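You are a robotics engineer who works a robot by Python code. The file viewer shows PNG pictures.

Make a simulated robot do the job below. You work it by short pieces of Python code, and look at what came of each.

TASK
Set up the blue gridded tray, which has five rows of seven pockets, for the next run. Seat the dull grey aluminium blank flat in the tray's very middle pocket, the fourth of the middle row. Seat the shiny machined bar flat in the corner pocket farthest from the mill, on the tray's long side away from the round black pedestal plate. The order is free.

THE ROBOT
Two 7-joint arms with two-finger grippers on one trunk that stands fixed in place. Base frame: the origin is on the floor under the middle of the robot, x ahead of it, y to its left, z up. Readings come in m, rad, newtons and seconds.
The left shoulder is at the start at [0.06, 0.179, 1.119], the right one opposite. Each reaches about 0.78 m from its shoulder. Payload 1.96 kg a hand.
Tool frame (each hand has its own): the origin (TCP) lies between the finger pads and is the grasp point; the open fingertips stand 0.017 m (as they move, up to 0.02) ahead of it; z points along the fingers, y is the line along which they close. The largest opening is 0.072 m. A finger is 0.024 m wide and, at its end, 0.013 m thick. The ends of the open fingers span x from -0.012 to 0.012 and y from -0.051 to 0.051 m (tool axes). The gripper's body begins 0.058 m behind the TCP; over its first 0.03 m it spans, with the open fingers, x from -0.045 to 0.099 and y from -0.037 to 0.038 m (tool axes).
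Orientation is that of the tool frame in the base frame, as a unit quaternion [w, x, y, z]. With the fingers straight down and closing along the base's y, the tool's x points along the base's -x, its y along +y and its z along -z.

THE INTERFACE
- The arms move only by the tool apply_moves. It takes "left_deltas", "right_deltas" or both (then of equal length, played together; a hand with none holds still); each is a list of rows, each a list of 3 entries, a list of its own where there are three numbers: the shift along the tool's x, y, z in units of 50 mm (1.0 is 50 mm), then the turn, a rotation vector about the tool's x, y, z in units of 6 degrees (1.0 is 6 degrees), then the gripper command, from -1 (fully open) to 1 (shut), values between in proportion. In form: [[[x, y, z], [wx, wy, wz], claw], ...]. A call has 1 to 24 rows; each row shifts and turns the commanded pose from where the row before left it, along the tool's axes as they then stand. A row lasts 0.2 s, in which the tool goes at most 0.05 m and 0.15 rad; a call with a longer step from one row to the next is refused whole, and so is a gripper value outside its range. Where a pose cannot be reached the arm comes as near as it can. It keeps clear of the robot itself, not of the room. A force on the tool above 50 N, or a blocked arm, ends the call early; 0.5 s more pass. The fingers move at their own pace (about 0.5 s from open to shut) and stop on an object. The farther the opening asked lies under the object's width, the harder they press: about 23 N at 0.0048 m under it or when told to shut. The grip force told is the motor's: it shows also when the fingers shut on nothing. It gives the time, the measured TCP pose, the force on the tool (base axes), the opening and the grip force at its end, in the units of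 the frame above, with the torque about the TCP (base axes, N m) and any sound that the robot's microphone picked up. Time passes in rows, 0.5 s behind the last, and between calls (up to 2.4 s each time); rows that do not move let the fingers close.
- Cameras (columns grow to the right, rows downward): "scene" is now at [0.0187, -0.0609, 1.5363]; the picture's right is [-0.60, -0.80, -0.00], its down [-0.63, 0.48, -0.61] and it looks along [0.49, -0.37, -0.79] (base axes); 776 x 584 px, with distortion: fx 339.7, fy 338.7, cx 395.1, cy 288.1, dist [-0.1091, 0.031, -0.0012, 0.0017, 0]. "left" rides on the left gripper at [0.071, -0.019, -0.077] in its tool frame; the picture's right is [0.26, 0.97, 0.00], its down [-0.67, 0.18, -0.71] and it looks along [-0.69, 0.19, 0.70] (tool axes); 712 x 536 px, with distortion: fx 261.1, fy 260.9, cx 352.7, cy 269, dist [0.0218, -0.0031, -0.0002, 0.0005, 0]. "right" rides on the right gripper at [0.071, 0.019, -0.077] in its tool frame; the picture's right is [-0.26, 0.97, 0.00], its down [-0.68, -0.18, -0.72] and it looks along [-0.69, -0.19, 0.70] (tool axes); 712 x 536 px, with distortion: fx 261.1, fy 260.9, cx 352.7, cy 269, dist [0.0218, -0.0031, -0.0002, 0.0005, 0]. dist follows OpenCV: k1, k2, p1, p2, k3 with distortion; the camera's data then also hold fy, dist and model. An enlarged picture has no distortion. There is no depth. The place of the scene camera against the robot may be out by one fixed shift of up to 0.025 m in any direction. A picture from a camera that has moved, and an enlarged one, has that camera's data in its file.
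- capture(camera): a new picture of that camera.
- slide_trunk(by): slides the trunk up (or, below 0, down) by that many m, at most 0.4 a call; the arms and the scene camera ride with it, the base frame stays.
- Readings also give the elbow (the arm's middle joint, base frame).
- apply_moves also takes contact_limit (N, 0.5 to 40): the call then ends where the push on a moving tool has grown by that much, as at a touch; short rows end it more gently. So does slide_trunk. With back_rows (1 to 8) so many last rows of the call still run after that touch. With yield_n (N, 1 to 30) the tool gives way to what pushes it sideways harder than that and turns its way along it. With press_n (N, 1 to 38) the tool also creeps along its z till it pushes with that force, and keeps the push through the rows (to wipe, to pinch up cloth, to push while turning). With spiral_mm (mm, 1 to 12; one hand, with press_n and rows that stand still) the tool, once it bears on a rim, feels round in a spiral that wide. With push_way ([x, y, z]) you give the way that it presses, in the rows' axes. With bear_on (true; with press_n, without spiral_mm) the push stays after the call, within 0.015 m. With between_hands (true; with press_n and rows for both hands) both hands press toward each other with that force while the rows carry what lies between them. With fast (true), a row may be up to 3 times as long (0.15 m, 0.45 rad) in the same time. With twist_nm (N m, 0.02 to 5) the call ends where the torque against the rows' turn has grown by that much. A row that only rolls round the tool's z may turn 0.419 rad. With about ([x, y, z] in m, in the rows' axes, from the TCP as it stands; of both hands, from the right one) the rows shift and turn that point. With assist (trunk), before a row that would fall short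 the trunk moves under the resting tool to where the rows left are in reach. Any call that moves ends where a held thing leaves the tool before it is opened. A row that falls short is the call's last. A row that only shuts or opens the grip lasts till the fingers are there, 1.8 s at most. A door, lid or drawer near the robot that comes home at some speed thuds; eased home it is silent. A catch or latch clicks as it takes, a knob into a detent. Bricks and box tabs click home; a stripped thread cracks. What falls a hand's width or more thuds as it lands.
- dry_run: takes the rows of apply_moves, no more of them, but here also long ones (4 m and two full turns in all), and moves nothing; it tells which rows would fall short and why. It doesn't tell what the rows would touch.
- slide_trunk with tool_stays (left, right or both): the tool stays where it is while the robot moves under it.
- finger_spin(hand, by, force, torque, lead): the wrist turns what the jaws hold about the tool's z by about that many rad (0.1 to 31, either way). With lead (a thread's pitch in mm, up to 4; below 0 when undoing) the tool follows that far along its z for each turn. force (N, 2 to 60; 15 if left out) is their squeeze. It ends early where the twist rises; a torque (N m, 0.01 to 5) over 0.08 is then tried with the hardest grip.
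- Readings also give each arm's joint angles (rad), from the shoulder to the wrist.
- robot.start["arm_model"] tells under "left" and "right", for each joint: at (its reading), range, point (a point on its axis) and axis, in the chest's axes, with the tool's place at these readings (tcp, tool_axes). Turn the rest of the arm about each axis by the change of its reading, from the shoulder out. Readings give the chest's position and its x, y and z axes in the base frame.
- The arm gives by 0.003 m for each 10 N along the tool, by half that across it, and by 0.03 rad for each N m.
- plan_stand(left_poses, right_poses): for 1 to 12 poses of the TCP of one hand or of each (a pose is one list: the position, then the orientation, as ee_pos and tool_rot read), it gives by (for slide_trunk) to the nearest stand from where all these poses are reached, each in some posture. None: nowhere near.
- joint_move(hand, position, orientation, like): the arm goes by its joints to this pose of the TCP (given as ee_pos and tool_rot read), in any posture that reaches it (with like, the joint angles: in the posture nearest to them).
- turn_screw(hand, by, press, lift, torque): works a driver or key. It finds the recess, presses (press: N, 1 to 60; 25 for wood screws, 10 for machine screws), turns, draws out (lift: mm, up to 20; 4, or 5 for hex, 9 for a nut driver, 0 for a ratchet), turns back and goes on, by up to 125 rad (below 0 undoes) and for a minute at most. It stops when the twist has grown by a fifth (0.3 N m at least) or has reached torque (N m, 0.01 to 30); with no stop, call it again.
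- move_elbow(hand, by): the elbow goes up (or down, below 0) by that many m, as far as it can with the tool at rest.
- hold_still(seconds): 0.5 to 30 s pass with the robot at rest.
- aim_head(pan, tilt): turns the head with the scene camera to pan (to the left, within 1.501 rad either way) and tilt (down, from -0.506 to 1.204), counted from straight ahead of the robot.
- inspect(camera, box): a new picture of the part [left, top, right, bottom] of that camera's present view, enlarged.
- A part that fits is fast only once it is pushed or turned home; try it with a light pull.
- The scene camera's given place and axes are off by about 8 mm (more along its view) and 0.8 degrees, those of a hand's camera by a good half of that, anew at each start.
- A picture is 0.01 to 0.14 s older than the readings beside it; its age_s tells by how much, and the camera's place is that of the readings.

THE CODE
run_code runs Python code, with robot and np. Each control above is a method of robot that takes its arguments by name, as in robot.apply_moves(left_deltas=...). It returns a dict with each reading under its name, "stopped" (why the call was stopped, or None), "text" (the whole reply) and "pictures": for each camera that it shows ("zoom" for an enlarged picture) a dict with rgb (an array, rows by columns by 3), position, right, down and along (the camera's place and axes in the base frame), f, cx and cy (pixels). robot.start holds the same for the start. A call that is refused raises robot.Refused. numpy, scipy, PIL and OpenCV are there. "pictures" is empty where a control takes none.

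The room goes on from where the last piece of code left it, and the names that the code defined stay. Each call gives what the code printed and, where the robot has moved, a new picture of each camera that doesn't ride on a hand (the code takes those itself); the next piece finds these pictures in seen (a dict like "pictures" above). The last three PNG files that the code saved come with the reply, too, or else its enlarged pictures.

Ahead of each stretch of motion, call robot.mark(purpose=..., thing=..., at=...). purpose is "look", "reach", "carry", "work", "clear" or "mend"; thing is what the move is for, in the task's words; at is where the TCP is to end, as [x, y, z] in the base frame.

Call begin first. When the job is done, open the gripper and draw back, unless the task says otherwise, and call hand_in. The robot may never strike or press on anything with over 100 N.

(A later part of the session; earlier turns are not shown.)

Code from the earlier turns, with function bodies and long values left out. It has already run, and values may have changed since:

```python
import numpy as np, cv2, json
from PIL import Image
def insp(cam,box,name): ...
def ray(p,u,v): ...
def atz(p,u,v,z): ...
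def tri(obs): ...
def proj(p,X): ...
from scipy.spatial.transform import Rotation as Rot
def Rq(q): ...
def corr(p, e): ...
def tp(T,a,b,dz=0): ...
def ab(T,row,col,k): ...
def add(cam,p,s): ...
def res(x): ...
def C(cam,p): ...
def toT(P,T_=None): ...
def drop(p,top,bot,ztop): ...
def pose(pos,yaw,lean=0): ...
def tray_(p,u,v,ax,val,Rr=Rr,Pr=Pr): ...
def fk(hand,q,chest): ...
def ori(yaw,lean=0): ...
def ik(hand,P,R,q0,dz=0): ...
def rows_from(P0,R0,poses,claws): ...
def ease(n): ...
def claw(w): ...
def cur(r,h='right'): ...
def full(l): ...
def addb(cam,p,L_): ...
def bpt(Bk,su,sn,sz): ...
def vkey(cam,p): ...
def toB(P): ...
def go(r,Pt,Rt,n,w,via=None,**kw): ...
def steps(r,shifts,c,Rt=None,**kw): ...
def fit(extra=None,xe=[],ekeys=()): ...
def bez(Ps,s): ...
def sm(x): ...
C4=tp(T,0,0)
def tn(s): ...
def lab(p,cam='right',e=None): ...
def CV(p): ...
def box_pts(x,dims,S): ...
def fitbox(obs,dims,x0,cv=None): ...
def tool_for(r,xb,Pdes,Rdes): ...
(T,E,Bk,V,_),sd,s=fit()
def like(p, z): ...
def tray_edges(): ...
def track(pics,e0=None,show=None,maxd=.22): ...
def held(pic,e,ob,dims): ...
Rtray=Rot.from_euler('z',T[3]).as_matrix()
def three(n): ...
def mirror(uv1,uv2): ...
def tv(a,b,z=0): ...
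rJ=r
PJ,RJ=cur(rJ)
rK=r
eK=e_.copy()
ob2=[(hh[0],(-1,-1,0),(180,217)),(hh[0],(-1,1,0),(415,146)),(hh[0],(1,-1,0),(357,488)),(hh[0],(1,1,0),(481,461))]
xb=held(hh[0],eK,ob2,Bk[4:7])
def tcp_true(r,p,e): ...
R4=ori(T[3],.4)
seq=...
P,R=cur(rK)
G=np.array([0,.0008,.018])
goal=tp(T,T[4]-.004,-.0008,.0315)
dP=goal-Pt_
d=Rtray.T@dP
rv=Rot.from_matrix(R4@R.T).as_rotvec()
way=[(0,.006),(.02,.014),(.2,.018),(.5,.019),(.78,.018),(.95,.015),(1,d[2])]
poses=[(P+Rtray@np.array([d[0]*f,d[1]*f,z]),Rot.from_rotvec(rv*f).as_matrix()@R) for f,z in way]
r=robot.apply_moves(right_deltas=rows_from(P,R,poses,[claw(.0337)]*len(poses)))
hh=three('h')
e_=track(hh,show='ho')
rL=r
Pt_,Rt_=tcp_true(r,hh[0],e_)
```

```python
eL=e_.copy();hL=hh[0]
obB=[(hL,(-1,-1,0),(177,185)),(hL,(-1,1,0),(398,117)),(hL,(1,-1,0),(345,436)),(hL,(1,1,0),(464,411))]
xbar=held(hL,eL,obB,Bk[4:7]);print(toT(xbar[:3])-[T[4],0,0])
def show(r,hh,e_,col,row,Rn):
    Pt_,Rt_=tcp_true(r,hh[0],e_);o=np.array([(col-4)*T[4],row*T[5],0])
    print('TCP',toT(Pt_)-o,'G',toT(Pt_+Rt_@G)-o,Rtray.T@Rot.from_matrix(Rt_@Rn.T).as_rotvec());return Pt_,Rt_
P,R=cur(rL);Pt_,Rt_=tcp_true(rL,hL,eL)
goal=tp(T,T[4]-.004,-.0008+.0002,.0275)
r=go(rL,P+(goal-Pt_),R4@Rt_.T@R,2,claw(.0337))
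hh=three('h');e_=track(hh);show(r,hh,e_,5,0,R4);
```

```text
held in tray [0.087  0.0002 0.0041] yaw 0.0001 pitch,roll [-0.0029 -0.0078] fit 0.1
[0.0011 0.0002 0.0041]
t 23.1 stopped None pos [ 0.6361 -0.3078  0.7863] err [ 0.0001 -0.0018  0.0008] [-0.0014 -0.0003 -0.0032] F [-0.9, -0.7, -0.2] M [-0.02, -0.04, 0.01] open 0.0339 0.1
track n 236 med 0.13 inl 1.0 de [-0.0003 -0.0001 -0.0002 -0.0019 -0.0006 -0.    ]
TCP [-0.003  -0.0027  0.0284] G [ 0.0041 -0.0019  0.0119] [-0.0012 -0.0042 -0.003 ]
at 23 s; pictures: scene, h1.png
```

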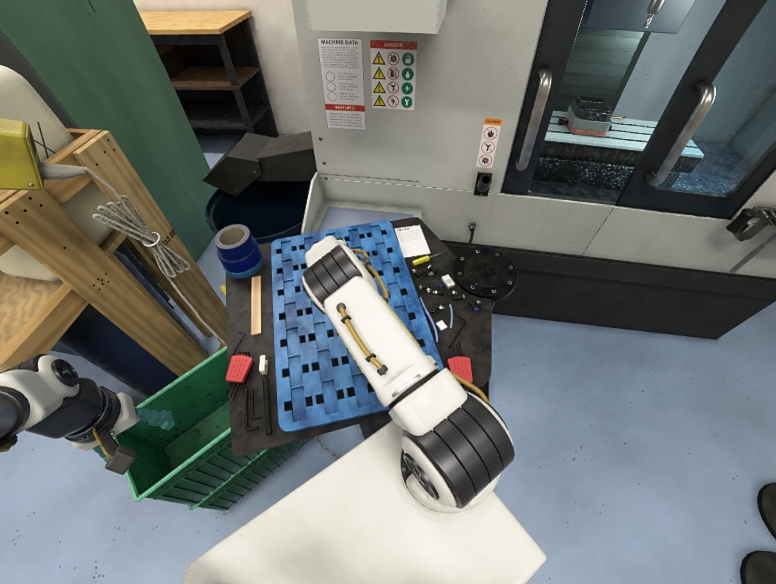

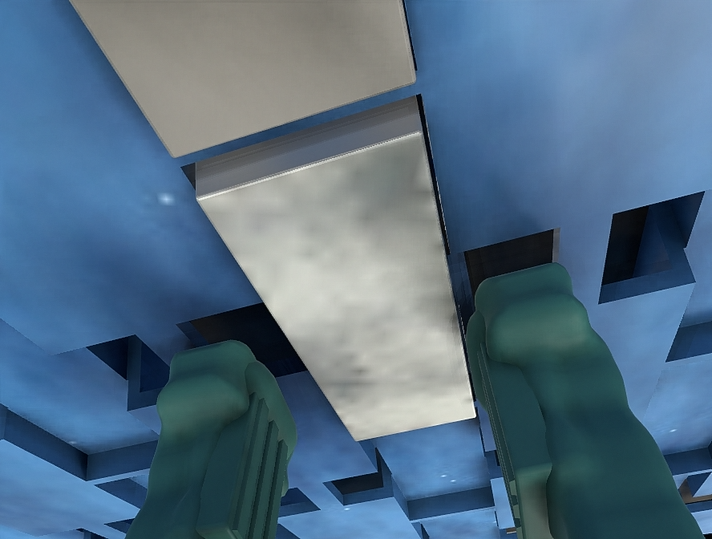

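```python
r=steps(r,[tv(-.5,1.2,-.8),tv(-.3,.7,-.7)],claw(.0337))
hh=three('h');e_=track(hh);show(r,hh,e_,5,0,R4);
```

```text
t 23.8 stopped None pos [ 0.6351 -0.3049  0.7834] err [-0.001   0.0008 -0.0014] [ 0.0019 -0.0004  0.0004] F [-0.6, 0.1, 0.5] M [0.0, 0.0, 0.0] open 0.0339 0.1
track n 219 med 0.11 inl 1.0 de [-0.0013 -0.0006 -0.0012 -0.0017 -0.0001  0.0012]
TCP [-0.0063 -0.0009  0.0252] G [ 0.0008 -0.0001  0.0087] [ 0.0021 -0.0039 -0.0026]
at 24 s; pictures: scene, h1.png
```

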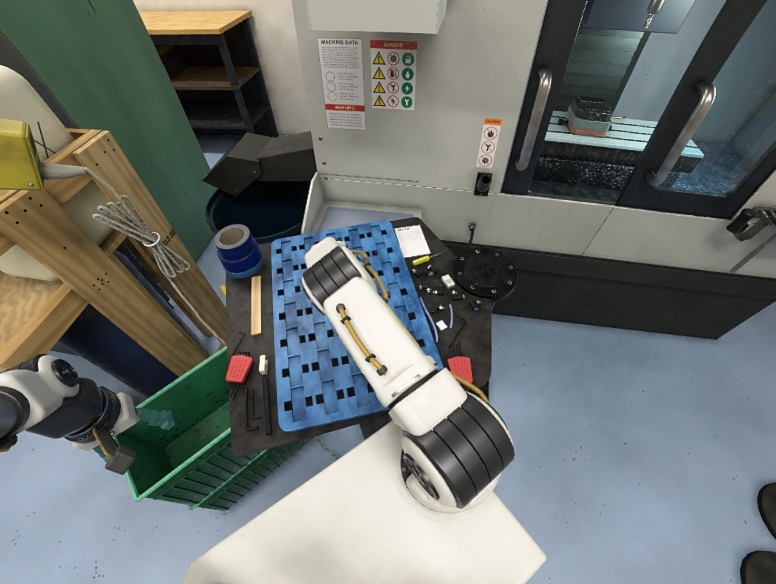

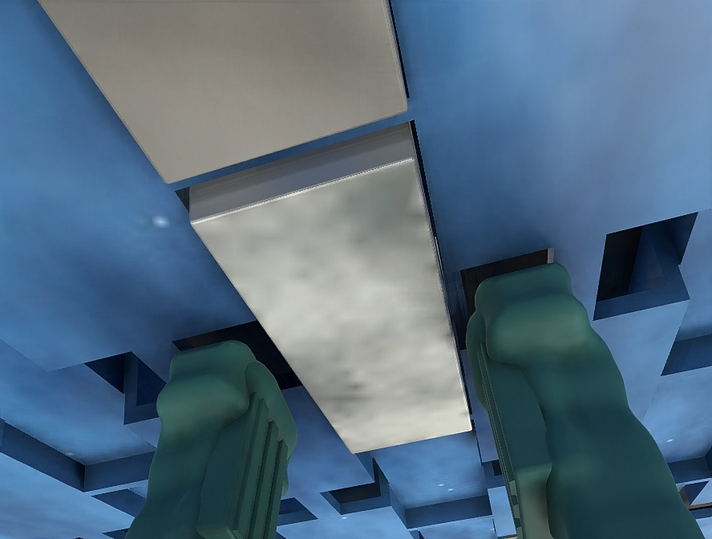

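```python
r=steps(r,[tv(.9,.1,-1.2),tv(.7,0,-1.2)]+[tv(0,0,-1.2)]*6,claw(.0337),contact_limit=4)
hh=three('h');e_=track(hh);show(r,hh,e_,5,0,R4);
```

```text
t 25.9 stopped None pos [ 0.6363 -0.3042  0.7738] err [-0.0003  0.0012 -0.    ] [-0.0019  0.0004 -0.0004] F [-0.8, 0.4, 2.4] M [0.01, -0.01, 0.02] open 0.0339 0.1
track n 177 med 0.12 inl 1.0 de [-0.0011 -0.0001  0.0003 -0.0018 -0.0003 -0.    ]
TCP [-0.0038 -0.0001  0.0156] G [ 0.0032  0.0007 -0.001 ] [-0.0011 -0.0042 -0.0027]
at 26 s; pictures: scene, h1.png
```

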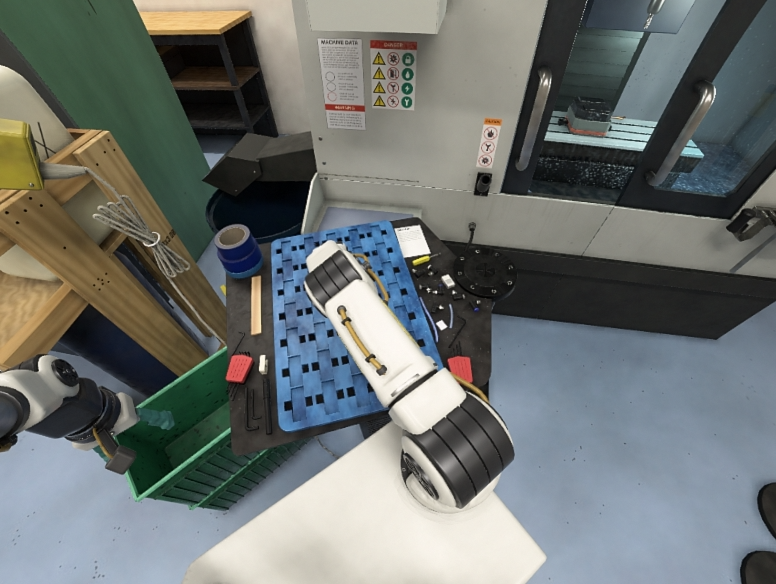

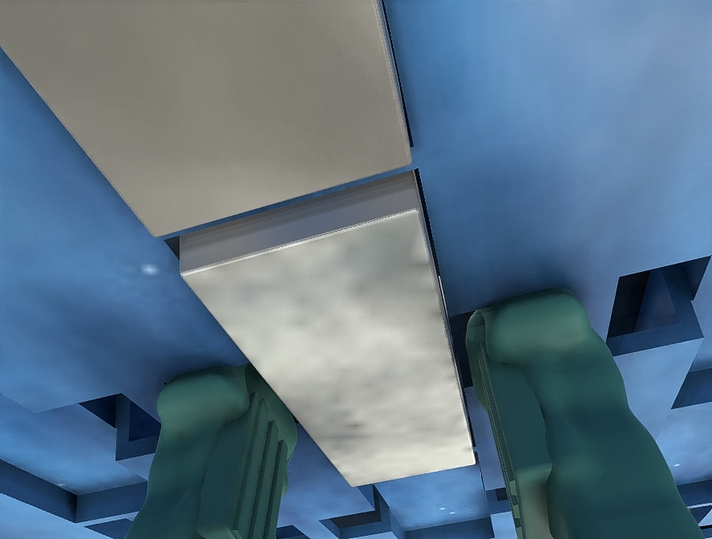

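```python
r=steps(r,[tv(0,-.3,1.2),tv(0,0,0),tv(0,0,0)],[claw(.0337),1,1]);rM=r
hh=three('h');e_=track(hh);show(r,hh,e_,5,0,R4);hM=hh[0];eM=e_.copy()
```

```text
t 26.7 stopped None pos [ 0.6361 -0.3042  0.7737] err [-0.0001  0.0003 -0.0013] [0.0023 0.0015 0.0003] F [0.4, -0.6, 0.5] M [0.0, -0.03, 0.02] open 0.0302 23.0
track n 175 med 0.13 inl 1.0 de [-0.0016 -0.0007  0.0004 -0.0011 -0.0002  0.0001]
TCP [-0.0043 -0.0005  0.0148] G [ 0.0027  0.0003 -0.0018] [ 0.0008 -0.0013 -0.0023]
at 27 s; pictures: scene, h1.png
```

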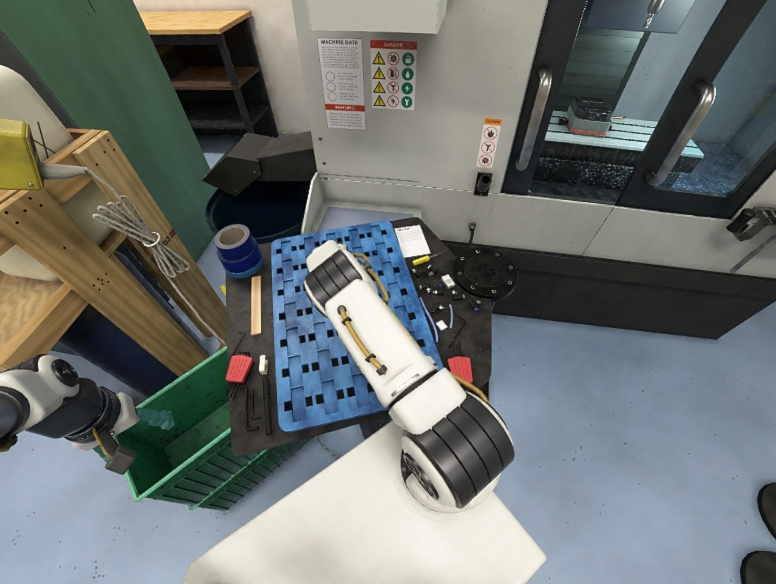

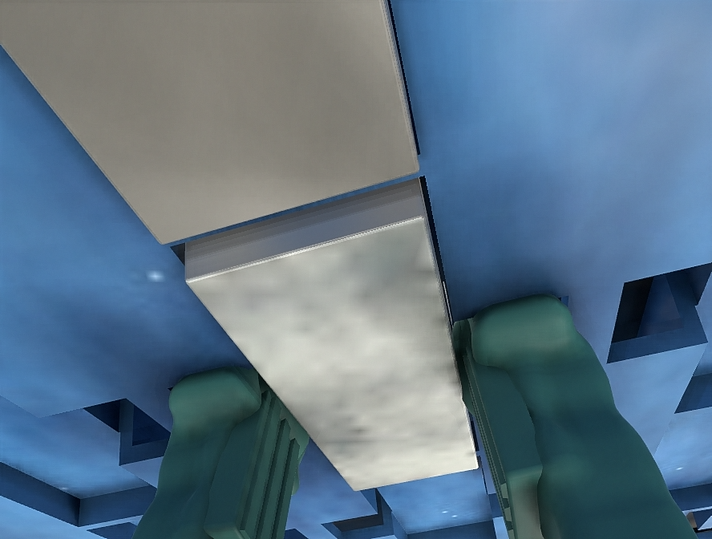

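```python
P,R=cur(rM);Pt_,Rt_=tcp_true(rM,hM,eM)
obM=[(hM,(-1,-1,0),(186,283)),(hM,(-1,1,0),(424,217)),(hM,(1,-1,0),(355,491)),(hM,(1,1,0),(478,469))]
xbar=held(hM,eM,obM,Bk[4:7])
A1=tp(T,-3*T[4],2*T[5])
d=tp(T,-3*T[4],2*T[5],.0124+.010)-xbar[:3];Pe=P+d
Pl=P+tv(-.5,0,14)
pts=[P+tv(-.2,0,2.5),P+tv(-.4,0,7),Pl]
ss=ease(14)
pts+=[bez([Pl,Pl+[0,0,.035],Pl+[-.03,.03,.05],Pe+[.03,-.03,.04],Pe+[0,0,.025],Pe],s) for s in ss]
rows=rows_from(P,R,[(p,R) for p in pts],[1]*len(pts))
print(toT(np.array(pts)),max(np.linalg.norm(x[0]) for x in rows))
dr=robot.dry_run(right_deltas=rows)['text'];print(dr);assert 'every row' in dr
robot.mark(purpose='carry',thing='shiny machined bar',at=[float(v) for v in Pe-[0,0,.018]])
r=robot.apply_moves(right_deltas=rows);print(r['text']);rN=r
print(cur(r)[0]-Pe,Rot.from_matrix(cur(r)[1]@R.T).as_rotvec())
hh=three('h');e_=track(hh,show='ho');show(r,hh,e_,1,2,R4);
```

```text
held in tray [0.0866 0.0003 0.0046] yaw -0.0001 pitch,roll [-0.0011 -0.0087] fit 0.9
[[ 0.0817  0.001   0.0182]
 [ 0.0815  0.001   0.0227]
 [ 0.0814  0.001   0.0297]
 [ 0.0809  0.0012  0.0352]
 [ 0.0779  0.0025  0.0427]
 [ 0.0686  0.0065  0.0509]
 [ 0.0486  0.0152  0.0587]
 [ 0.0143  0.0301  0.0648]
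 [-0.0338  0.0511  0.0684]
 [-0.0906  0.0759  0.0691]
 [-0.1475  0.1007  0.0669]
 [-0.1956  0.1217  0.0624]
 [-0.2299  0.1366  0.0563]
 [-0.2499  0.1453  0.0496]
 [-0.2592  0.1493  0.0431]
 [-0.2622  0.1506  0.0375]
 [-0.2627  0.1508  0.0335]] 1.240641530989524
every row is in reach
Traceback (most recent call last):
  File "code35", line 14, in <module>
    r=robot.apply_moves(right_deltas=rows);print(r['text']);rN=r
Refused: row 9 steps farther than a row can; nothing moved
at 27 s; pictures: scene
```

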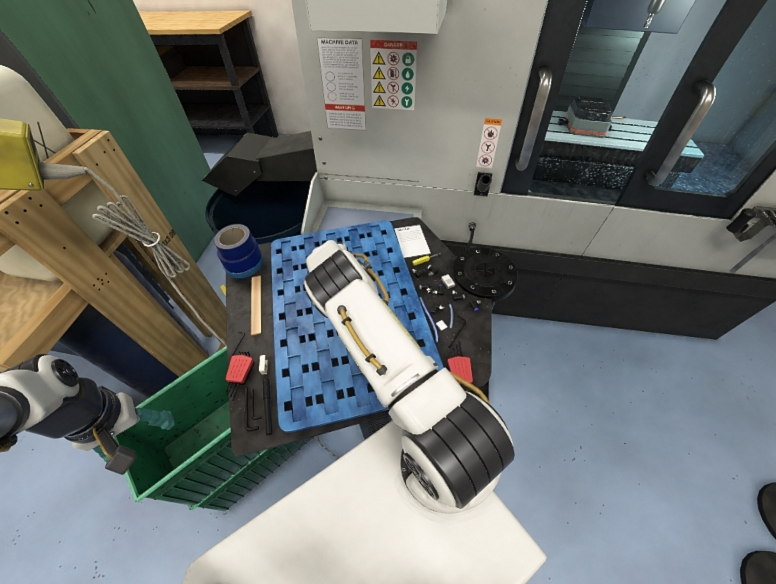

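```python
pts=[P+tv(-.2,0,2.5),P+tv(-.4,0,7),Pl]
m=17;t=np.arange(1,m+1)/m;ss=.75*t+.25*(.5-.5*np.cos(np.pi*t))
pts+=[bez([Pl,Pl+[0,0,.03],Pl+[-.03,.03,.05],Pe+[.03,-.03,.04],Pe+[0,0,.02],Pe],s) for s in ss]
rows=rows_from(P,R,[(p,R) for p in pts],[1]*len(pts))
mx=max(np.linalg.norm(x[0]) for x in rows);print(mx);assert mx<1
dr=robot.dry_run(right_deltas=rows)['text'];print(dr);assert 'every row' in dr
r=robot.apply_moves(right_deltas=rows);print(r['text']);rN=r
print(cur(r)[0]-Pe,Rot.from_matrix(cur(r)[1]@R.T).as_rotvec())
hh=three('h');e_=track(hh,show='ho');show(r,hh,e_,1,2,R4);
```

```text
0.8721329894406612
every row is in reach
time: 31.2
left_ee_pos: [0.3694, 0.1917, 1.0081]
left_tool_rot: [0.0, 0.0, 1.0, 0.0]
left_contact_force: [-0.3, 0.5, 0.3]
left_moment: [0.0, -0.02, -0.01]
left_opening: 0.0718
left_finger_force: 0.0
left_joint angles: [-0.131, 0.077, -0.176, 2.243, 0.017, 0.822, -0.056]
left_elbow: [0.1177, 0.1778, 1.3858]
right_ee_pos: [0.3729, -0.0357, 0.7895]
right_tool_rot: [0.196, 0.189, 0.961, -0.039]
right_contact_force: [0.0, -0.2, -0.2]
right_moment: [-0.04, 0.01, -0.01]
right_opening: 0.0302
right_finger_force: 23.0
right_joint angles: [-0.993, 0.909, -0.365, 2.171, 0.89, -0.11, 0.283]
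right_elbow: [0.1977, 0.0093, 1.2623]
right joints allow a turn about the tool's z of: [4.363, -4.887]
trunk travel left (down, up): [-0.664, 0.326]
chest position: [0.0007, 0.0013, 1.1179]
chest axes: [[1.0, 0.0, -0.0014], [0.0, 1.0, -0.0007], [0.0014, 0.0007, 1.0]]
head pan, tilt: [-0.648, 0.908]
[-0.0009 -0.0006 -0.002 ] [-0.0027 -0.0015  0.0016]
track n 114 med 0.08 inl 1.0 de [-0.0001 -0.0006 -0.0002 -0.0019 -0.0006  0.0004]
TCP [-0.0057 -0.0002  0.0311] G [0.0013 0.0006 0.0146] [-0.0012 -0.0043 -0.0013]
at 31 s; pictures: scene, h1.png, ho.png
```

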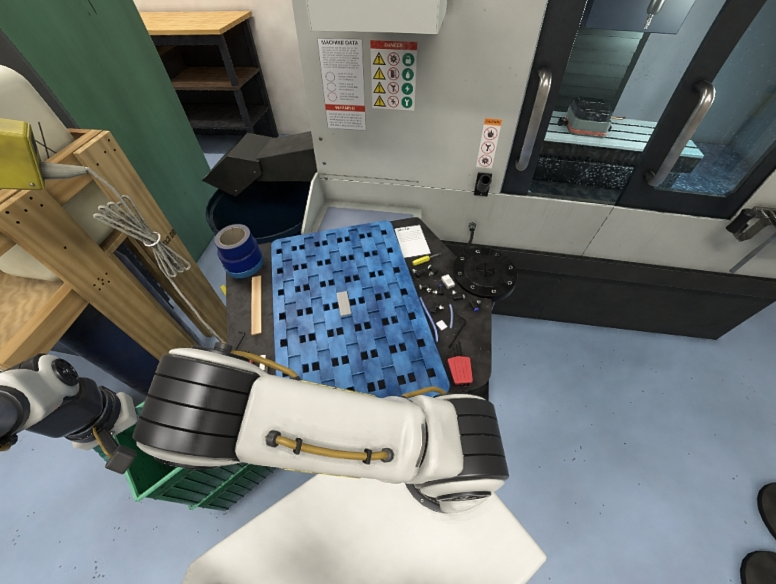

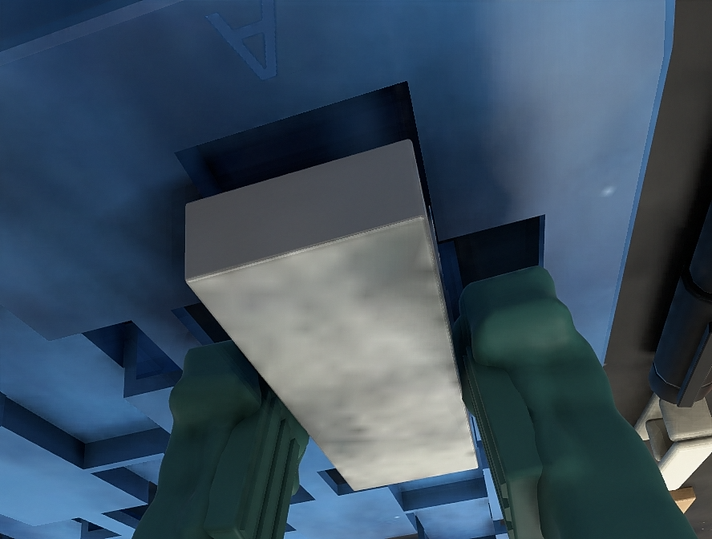

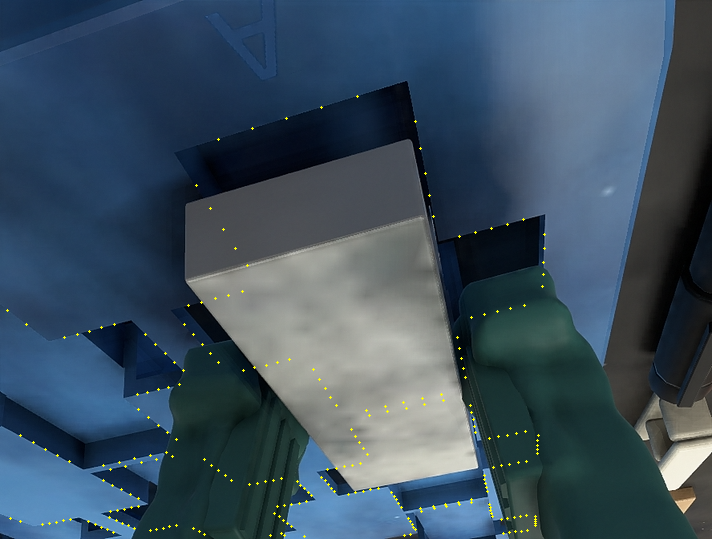

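```python
obM=obM+[(hM,(-1,-1,1),(186,203)),(hM,(-1,1,1),(411,139))]
oA=np.array([-3*T[4],2*T[5],0])
xb=held(hh[0],e_,obM,Bk[4:7]);off=(toT(xb[:3])-oA)*1e3;print(off)
r=steps(r,[tv(-off[0]*.5,-off[1]*.5,-2.5),tv(-off[0]*.5,-off[1]*.5,-2.2),tv(0,0,-1.3)],1)
hh=three('h');e_=track(hh);show(r,hh,e_,1,2,R4);xb=held(hh[0],e_,obM,Bk[4:7]);off=(toT(xb[:3])-oA)*1e3;print(off)
```

```text
held in tray [-0.2582  0.1503  0.0214] yaw 0.0014 pitch,roll [-0.0034 -0.0005] fit 1.6
[-0.2146  0.2957 21.4111]
t 32.1 stopped None pos [ 0.3727 -0.0353  0.7854] err [-0.0003  0.0008  0.0019] [0. 0. 0.] F [0.3, 0.4, -1.1] M [0.0, 0.0, 0.03] open 0.0302 22.8
track n 119 med 0.09 inl 1.0 de [-0.0008 -0.0002 -0.0011 -0.      0.0009 -0.0021]
TCP [-0.007  -0.0003  0.0275] G [0.0001 0.0005 0.011 ] [-0.0025 -0.0023  0.0013]
held in tray [-0.2586  0.1502  0.0169] yaw 0.0019 pitch,roll [-0.0035 -0.0004] fit 1.6
[-0.6466  0.1103 16.8957]
at 32 s; pictures: scene, h1.png
```

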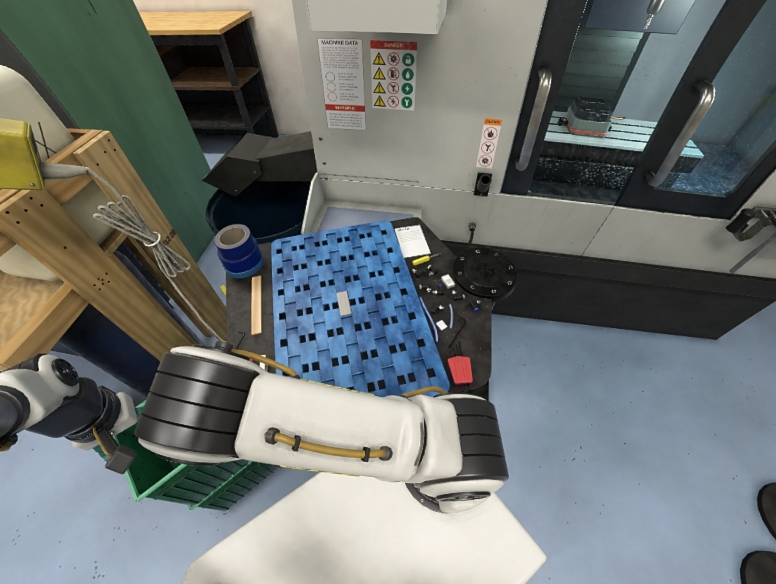

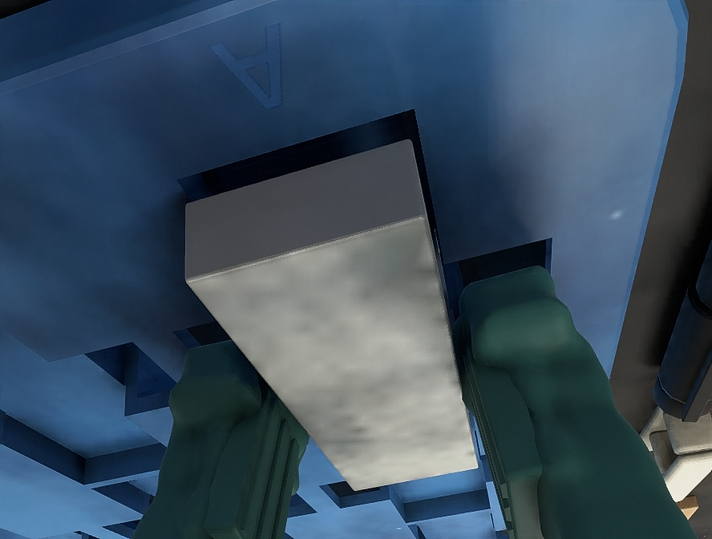

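```python
r=steps(r,[tv(.5,-.1,-1.5),tv(.1,0,-1.5)]+[tv(0,0,-1.4)]*8,1,contact_limit=4)
hh=three('h');e_=track(hh);show(r,hh,e_,1,2,R4);xb=held(hh[0],e_,obM,Bk[4:7]);off=(toT(xb[:3])-oA)*1e3;print(off)
```

```text
t 33.6 stopped stopped in row 5 (right hand): the force on the tool changed by as much as was asked; the commanded pose now lies on the row's line, as far along as the tool got pos [ 0.3734 -0.0374  0.7816] err [ 0.0002 -0.0018  0.0104] [ 0.0019 -0.0004  0.0004] F [-0.8, 1.0, -1.0] M [-0.01, 0.0, -0.01] open 0.0302 23.2
track n 119 med 0.09 inl 0.98 de [-0.0007 -0.0001 -0.0008  0.0001  0.      0.0002]
TCP [-0.0051 -0.002   0.0237] G [ 0.0019 -0.0012  0.0071] [ 0.0013 -0.0021 -0.    ]
held in tray [-0.2576  0.1484  0.0127] yaw 0.0014 pitch,roll [-0.0033 -0.001 ] fit 1.6
[ 0.4133 -1.6212 12.6845]
at 34 s; pictures: scene, h1.png
```

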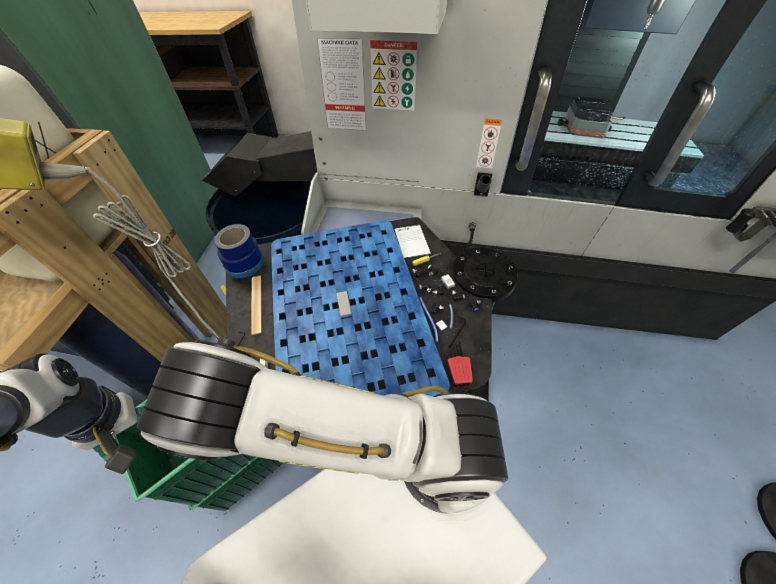

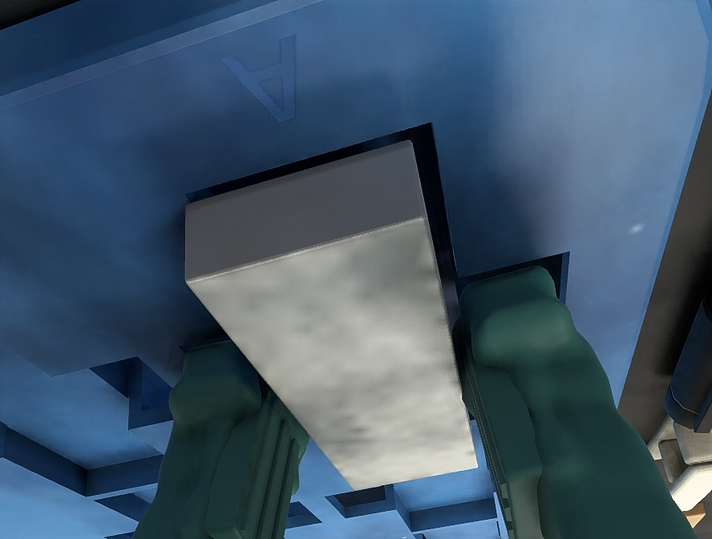

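```python
r=steps(r,[tv(-.2,.7,0),tv(-.1,.6,-.3),tv(0,.1,-.6),tv(0,0,-.8)]+[tv(0,0,-1.2)]*7,1,contact_limit=5)
hh=three('h');e_=track(hh);show(r,hh,e_,1,2,R4);xb=held(hh[0],e_,obM,Bk[4:7]);off=(toT(xb[:3])-oA)*1e3;print(off)
```

```text
t 35.9 stopped None pos [ 0.3734 -0.0356  0.7733] err [-0.0003  0.0004  0.0018] [0. 0. 0.] F [1.0, -0.7, 2.7] M [0.05, 0.0, -0.04] open 0.0302 22.8
track n 81 med 0.08 inl 1.0 de [ 0.0002 -0.0006 -0.0002  0.0008  0.0009 -0.0018]
TCP [-0.0053  0.0006  0.0147] G [ 0.0017  0.0014 -0.0019] [-0.0001 -0.0012  0.0016]
held in tray [-0.2575  0.1506  0.0047] yaw 0.0022 pitch,roll [-0.0034 -0.0001] fit 1.6
[0.4912 0.588  4.7288]
at 36 s; pictures: scene, h1.png
```

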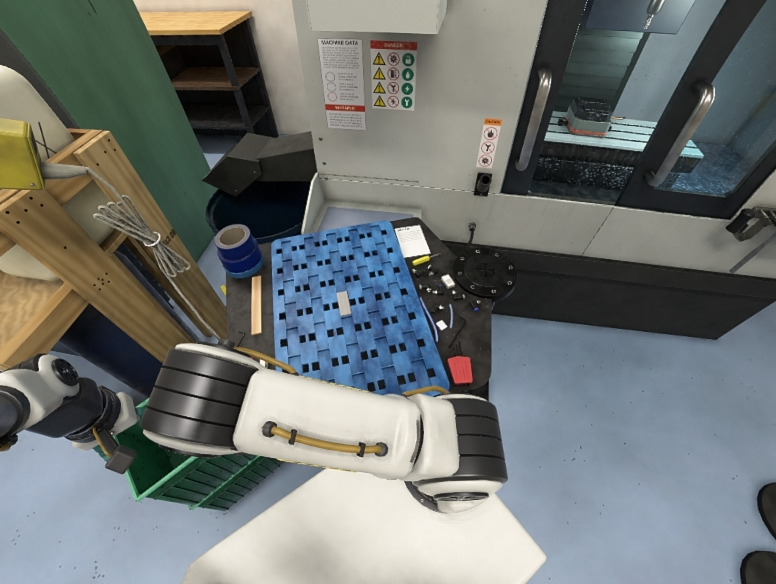

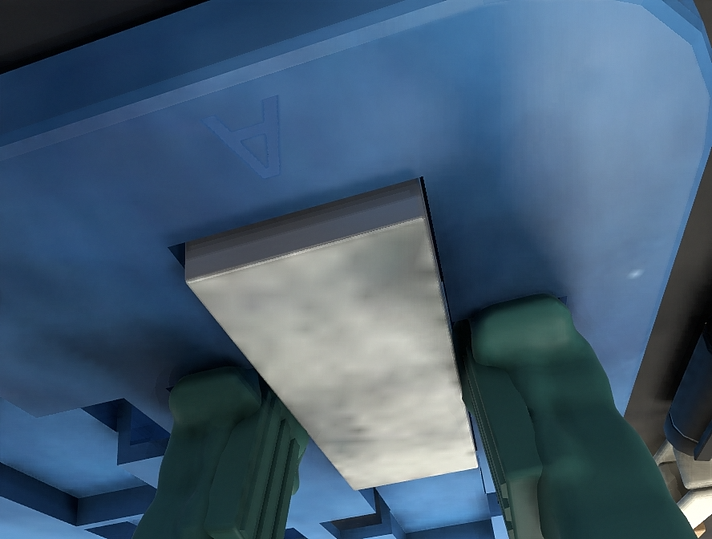

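```python
P,R=cur(r);Pl=P+tv(0,0,20);Pe=np.array([.35,-.13,.92])
pts=[P,P,P+tv(0,-.3,3),P+tv(0,-.3,10),Pl];cl=[claw(.0337)]*5;Rs=[R]*5
rv=Rot.from_matrix(ori(T[3],.1)@R.T).as_rotvec()
m=7;t=np.arange(1,m+1)/m;ss=np.sin(t*np.pi/2)*.6+.4*t
for s in ss:
    pts.append(bez([Pl,Pl+[0,0,.06],Pe],s));Rs.append(Rot.from_rotvec(rv*s).as_matrix()@R);cl.append(-1)
rows=rows_from(P,R,list(zip(pts,Rs)),cl)
mx=max(np.linalg.norm(x[0]) for x in rows);assert mx<1
dr=robot.dry_run(right_deltas=rows)['text'];print(dr);assert 'every row' in dr
robot.mark(purpose='clear',thing='shiny machined bar',at=[float(v) for v in Pe])
r=robot.apply_moves(right_deltas=rows);print(r['text'])
F=robot.capture(camera='right')['pictures']['right'];Image.fromarray(F['rgb']).save('f0.png')
for nm,X_ in(('fa',A1),('fb',C4)):
    u,v=proj(C('right',F),X_)[0];print(u,v);w=90 if nm=='fa' else 55
    u=int(np.clip(u,w,712-w));v=int(np.clip(v,w*.75+1,535-w*.75))
    globals()[nm]=insp('right',[u-w,int(v-w*.75),u+w,int(v+w*.75)],nm)
```

```text
every row is in reach
time: 39.2
left_ee_pos: [0.3695, 0.1915, 1.0096]
left_tool_rot: [0.0, 0.0, 1.0, 0.0]
left_contact_force: [-0.1, 0.0, -0.6]
left_moment: [-0.03, -0.01, 0.01]
left_opening: 0.0718
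left_finger_force: 0.1
left_joint angles: [-0.131, 0.079, -0.176, 2.241, 0.017, 0.824, -0.056]
left_elbow: [0.1143, 0.1792, 1.3861]
right_ee_pos: [0.3468, -0.1265, 0.9196]
right_tool_rot: [0.05, 0.191, 0.98, -0.01]
right_contact_force: [0.2, 0.0, -0.7]
right_moment: [-0.01, -0.01, -0.03]
right_opening: 0.0719
right_finger_force: 0.0
right_joint angles: [-1.031, 0.384, -0.843, 2.416, 0.55, 0.436, 0.129]
right_elbow: [0.1451, -0.09, 1.3596]
right joints allow a turn about the tool's z of: [3.316, -4.538]
trunk travel left (down, up): [-0.664, 0.326]
chest position: [0.0007, -0.0004, 1.1178]
chest axes: [[1.0, 0.0, -0.001], [0.0, 1.0, -0.0001], [0.001, 0.0001, 1.0]]
head pan, tilt: [-0.648, 0.908]
483.6406249147189 45.2135814834385
359.72054285886907 288.59367780286726
at 39 s; pictures: scene, f0.png, fa.png, fb.png
```

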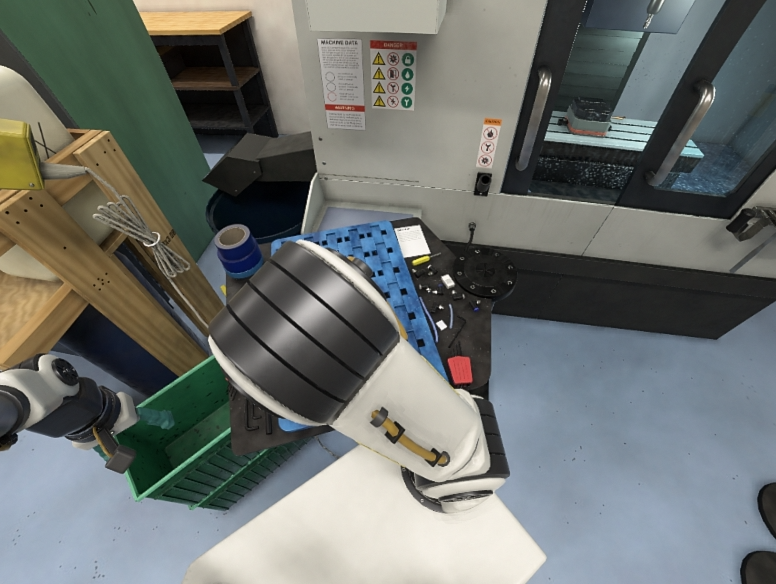

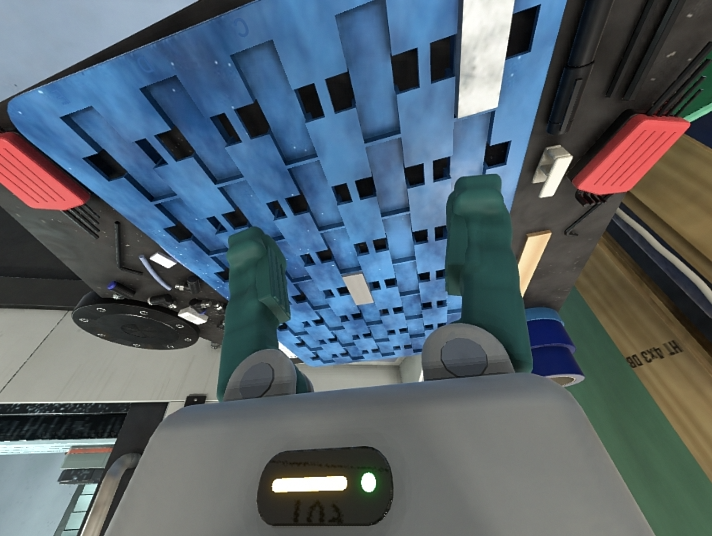

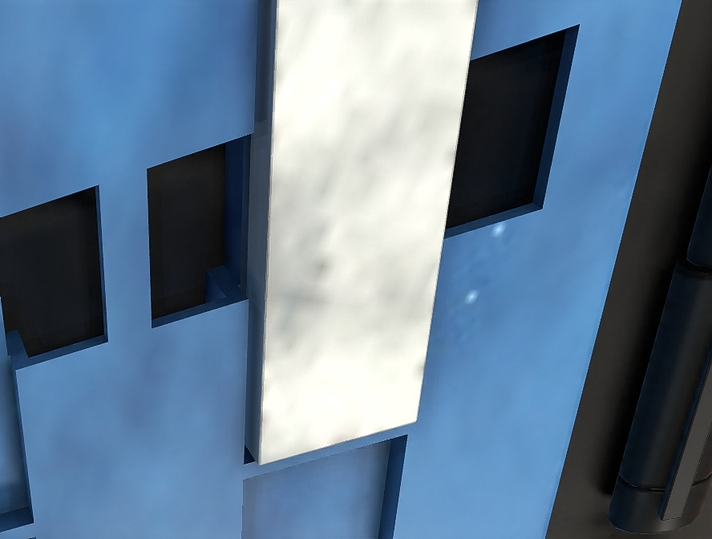

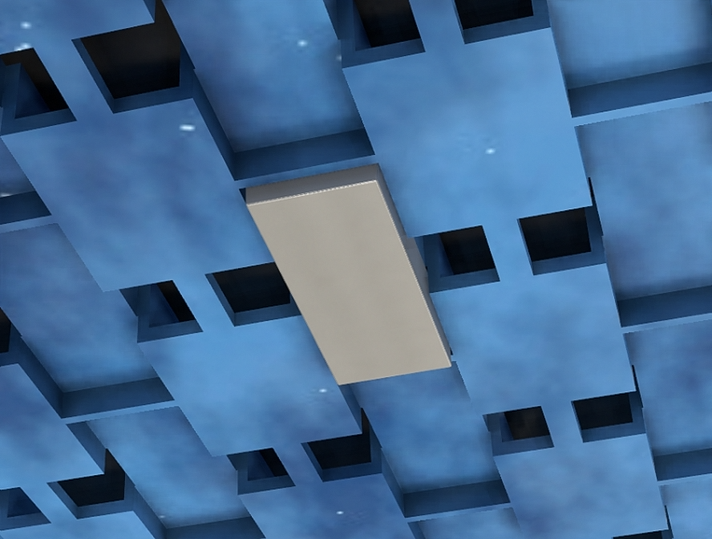

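```python
eF=track([fa,fb,F],maxd=.4)
for uv in [(258,465),(417,421),(273,2),(478,2)]: print('bar',toT(atz(corr(fa,eF),*uv,T[2]+.0044))-oA)
for uv in [(248,204),(377,180),(339,385),(451,366)]: print('blank',toT(atz(corr(fb,eF),*uv,T[2]+.0044)))
Lp=robot.capture(camera='left')['pictures']['left'];u,v=proj(C('left',Lp),A1)[0];print(u,v)
u=int(np.clip(u,60,650));v=int(np.clip(v,45,490))
la=insp('left',[u-60,v-45,u+60,v+45],'la')
```

```text
track n 743 med 0.27 inl 0.99 de [ 0.001  -0.0011 -0.     -0.0006  0.0051 -0.001 ]
bar [ 0.0404 -0.0143  0.0044]
bar [0.0404 0.0157 0.0044]
bar [-0.028  -0.0149  0.0044]
bar [-0.0198  0.0156  0.0044]
blank [-0.0408 -0.0138  0.0044]
blank [-0.041   0.0155  0.0044]
blank [ 0.0403 -0.0138  0.0044]
blank [0.0398 0.0156 0.0044]
116.51756485468286 38.99935495427755
at 39 s; pictures: la.png
```

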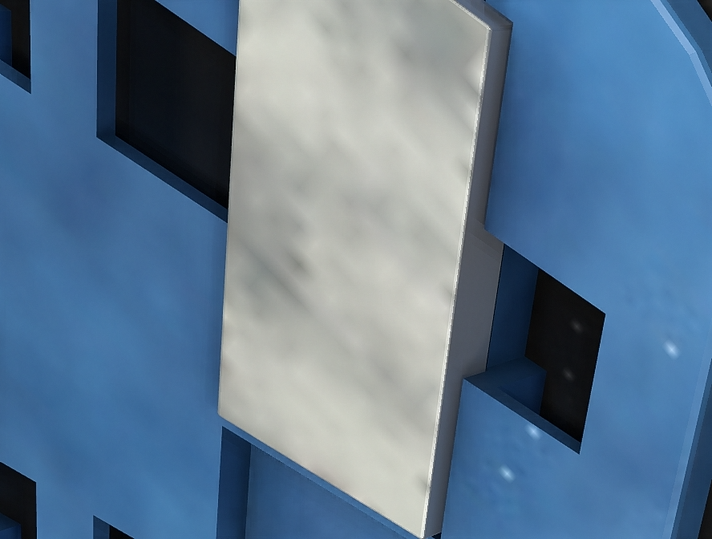

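Request:
hand_in()

```text
Handed in.
```

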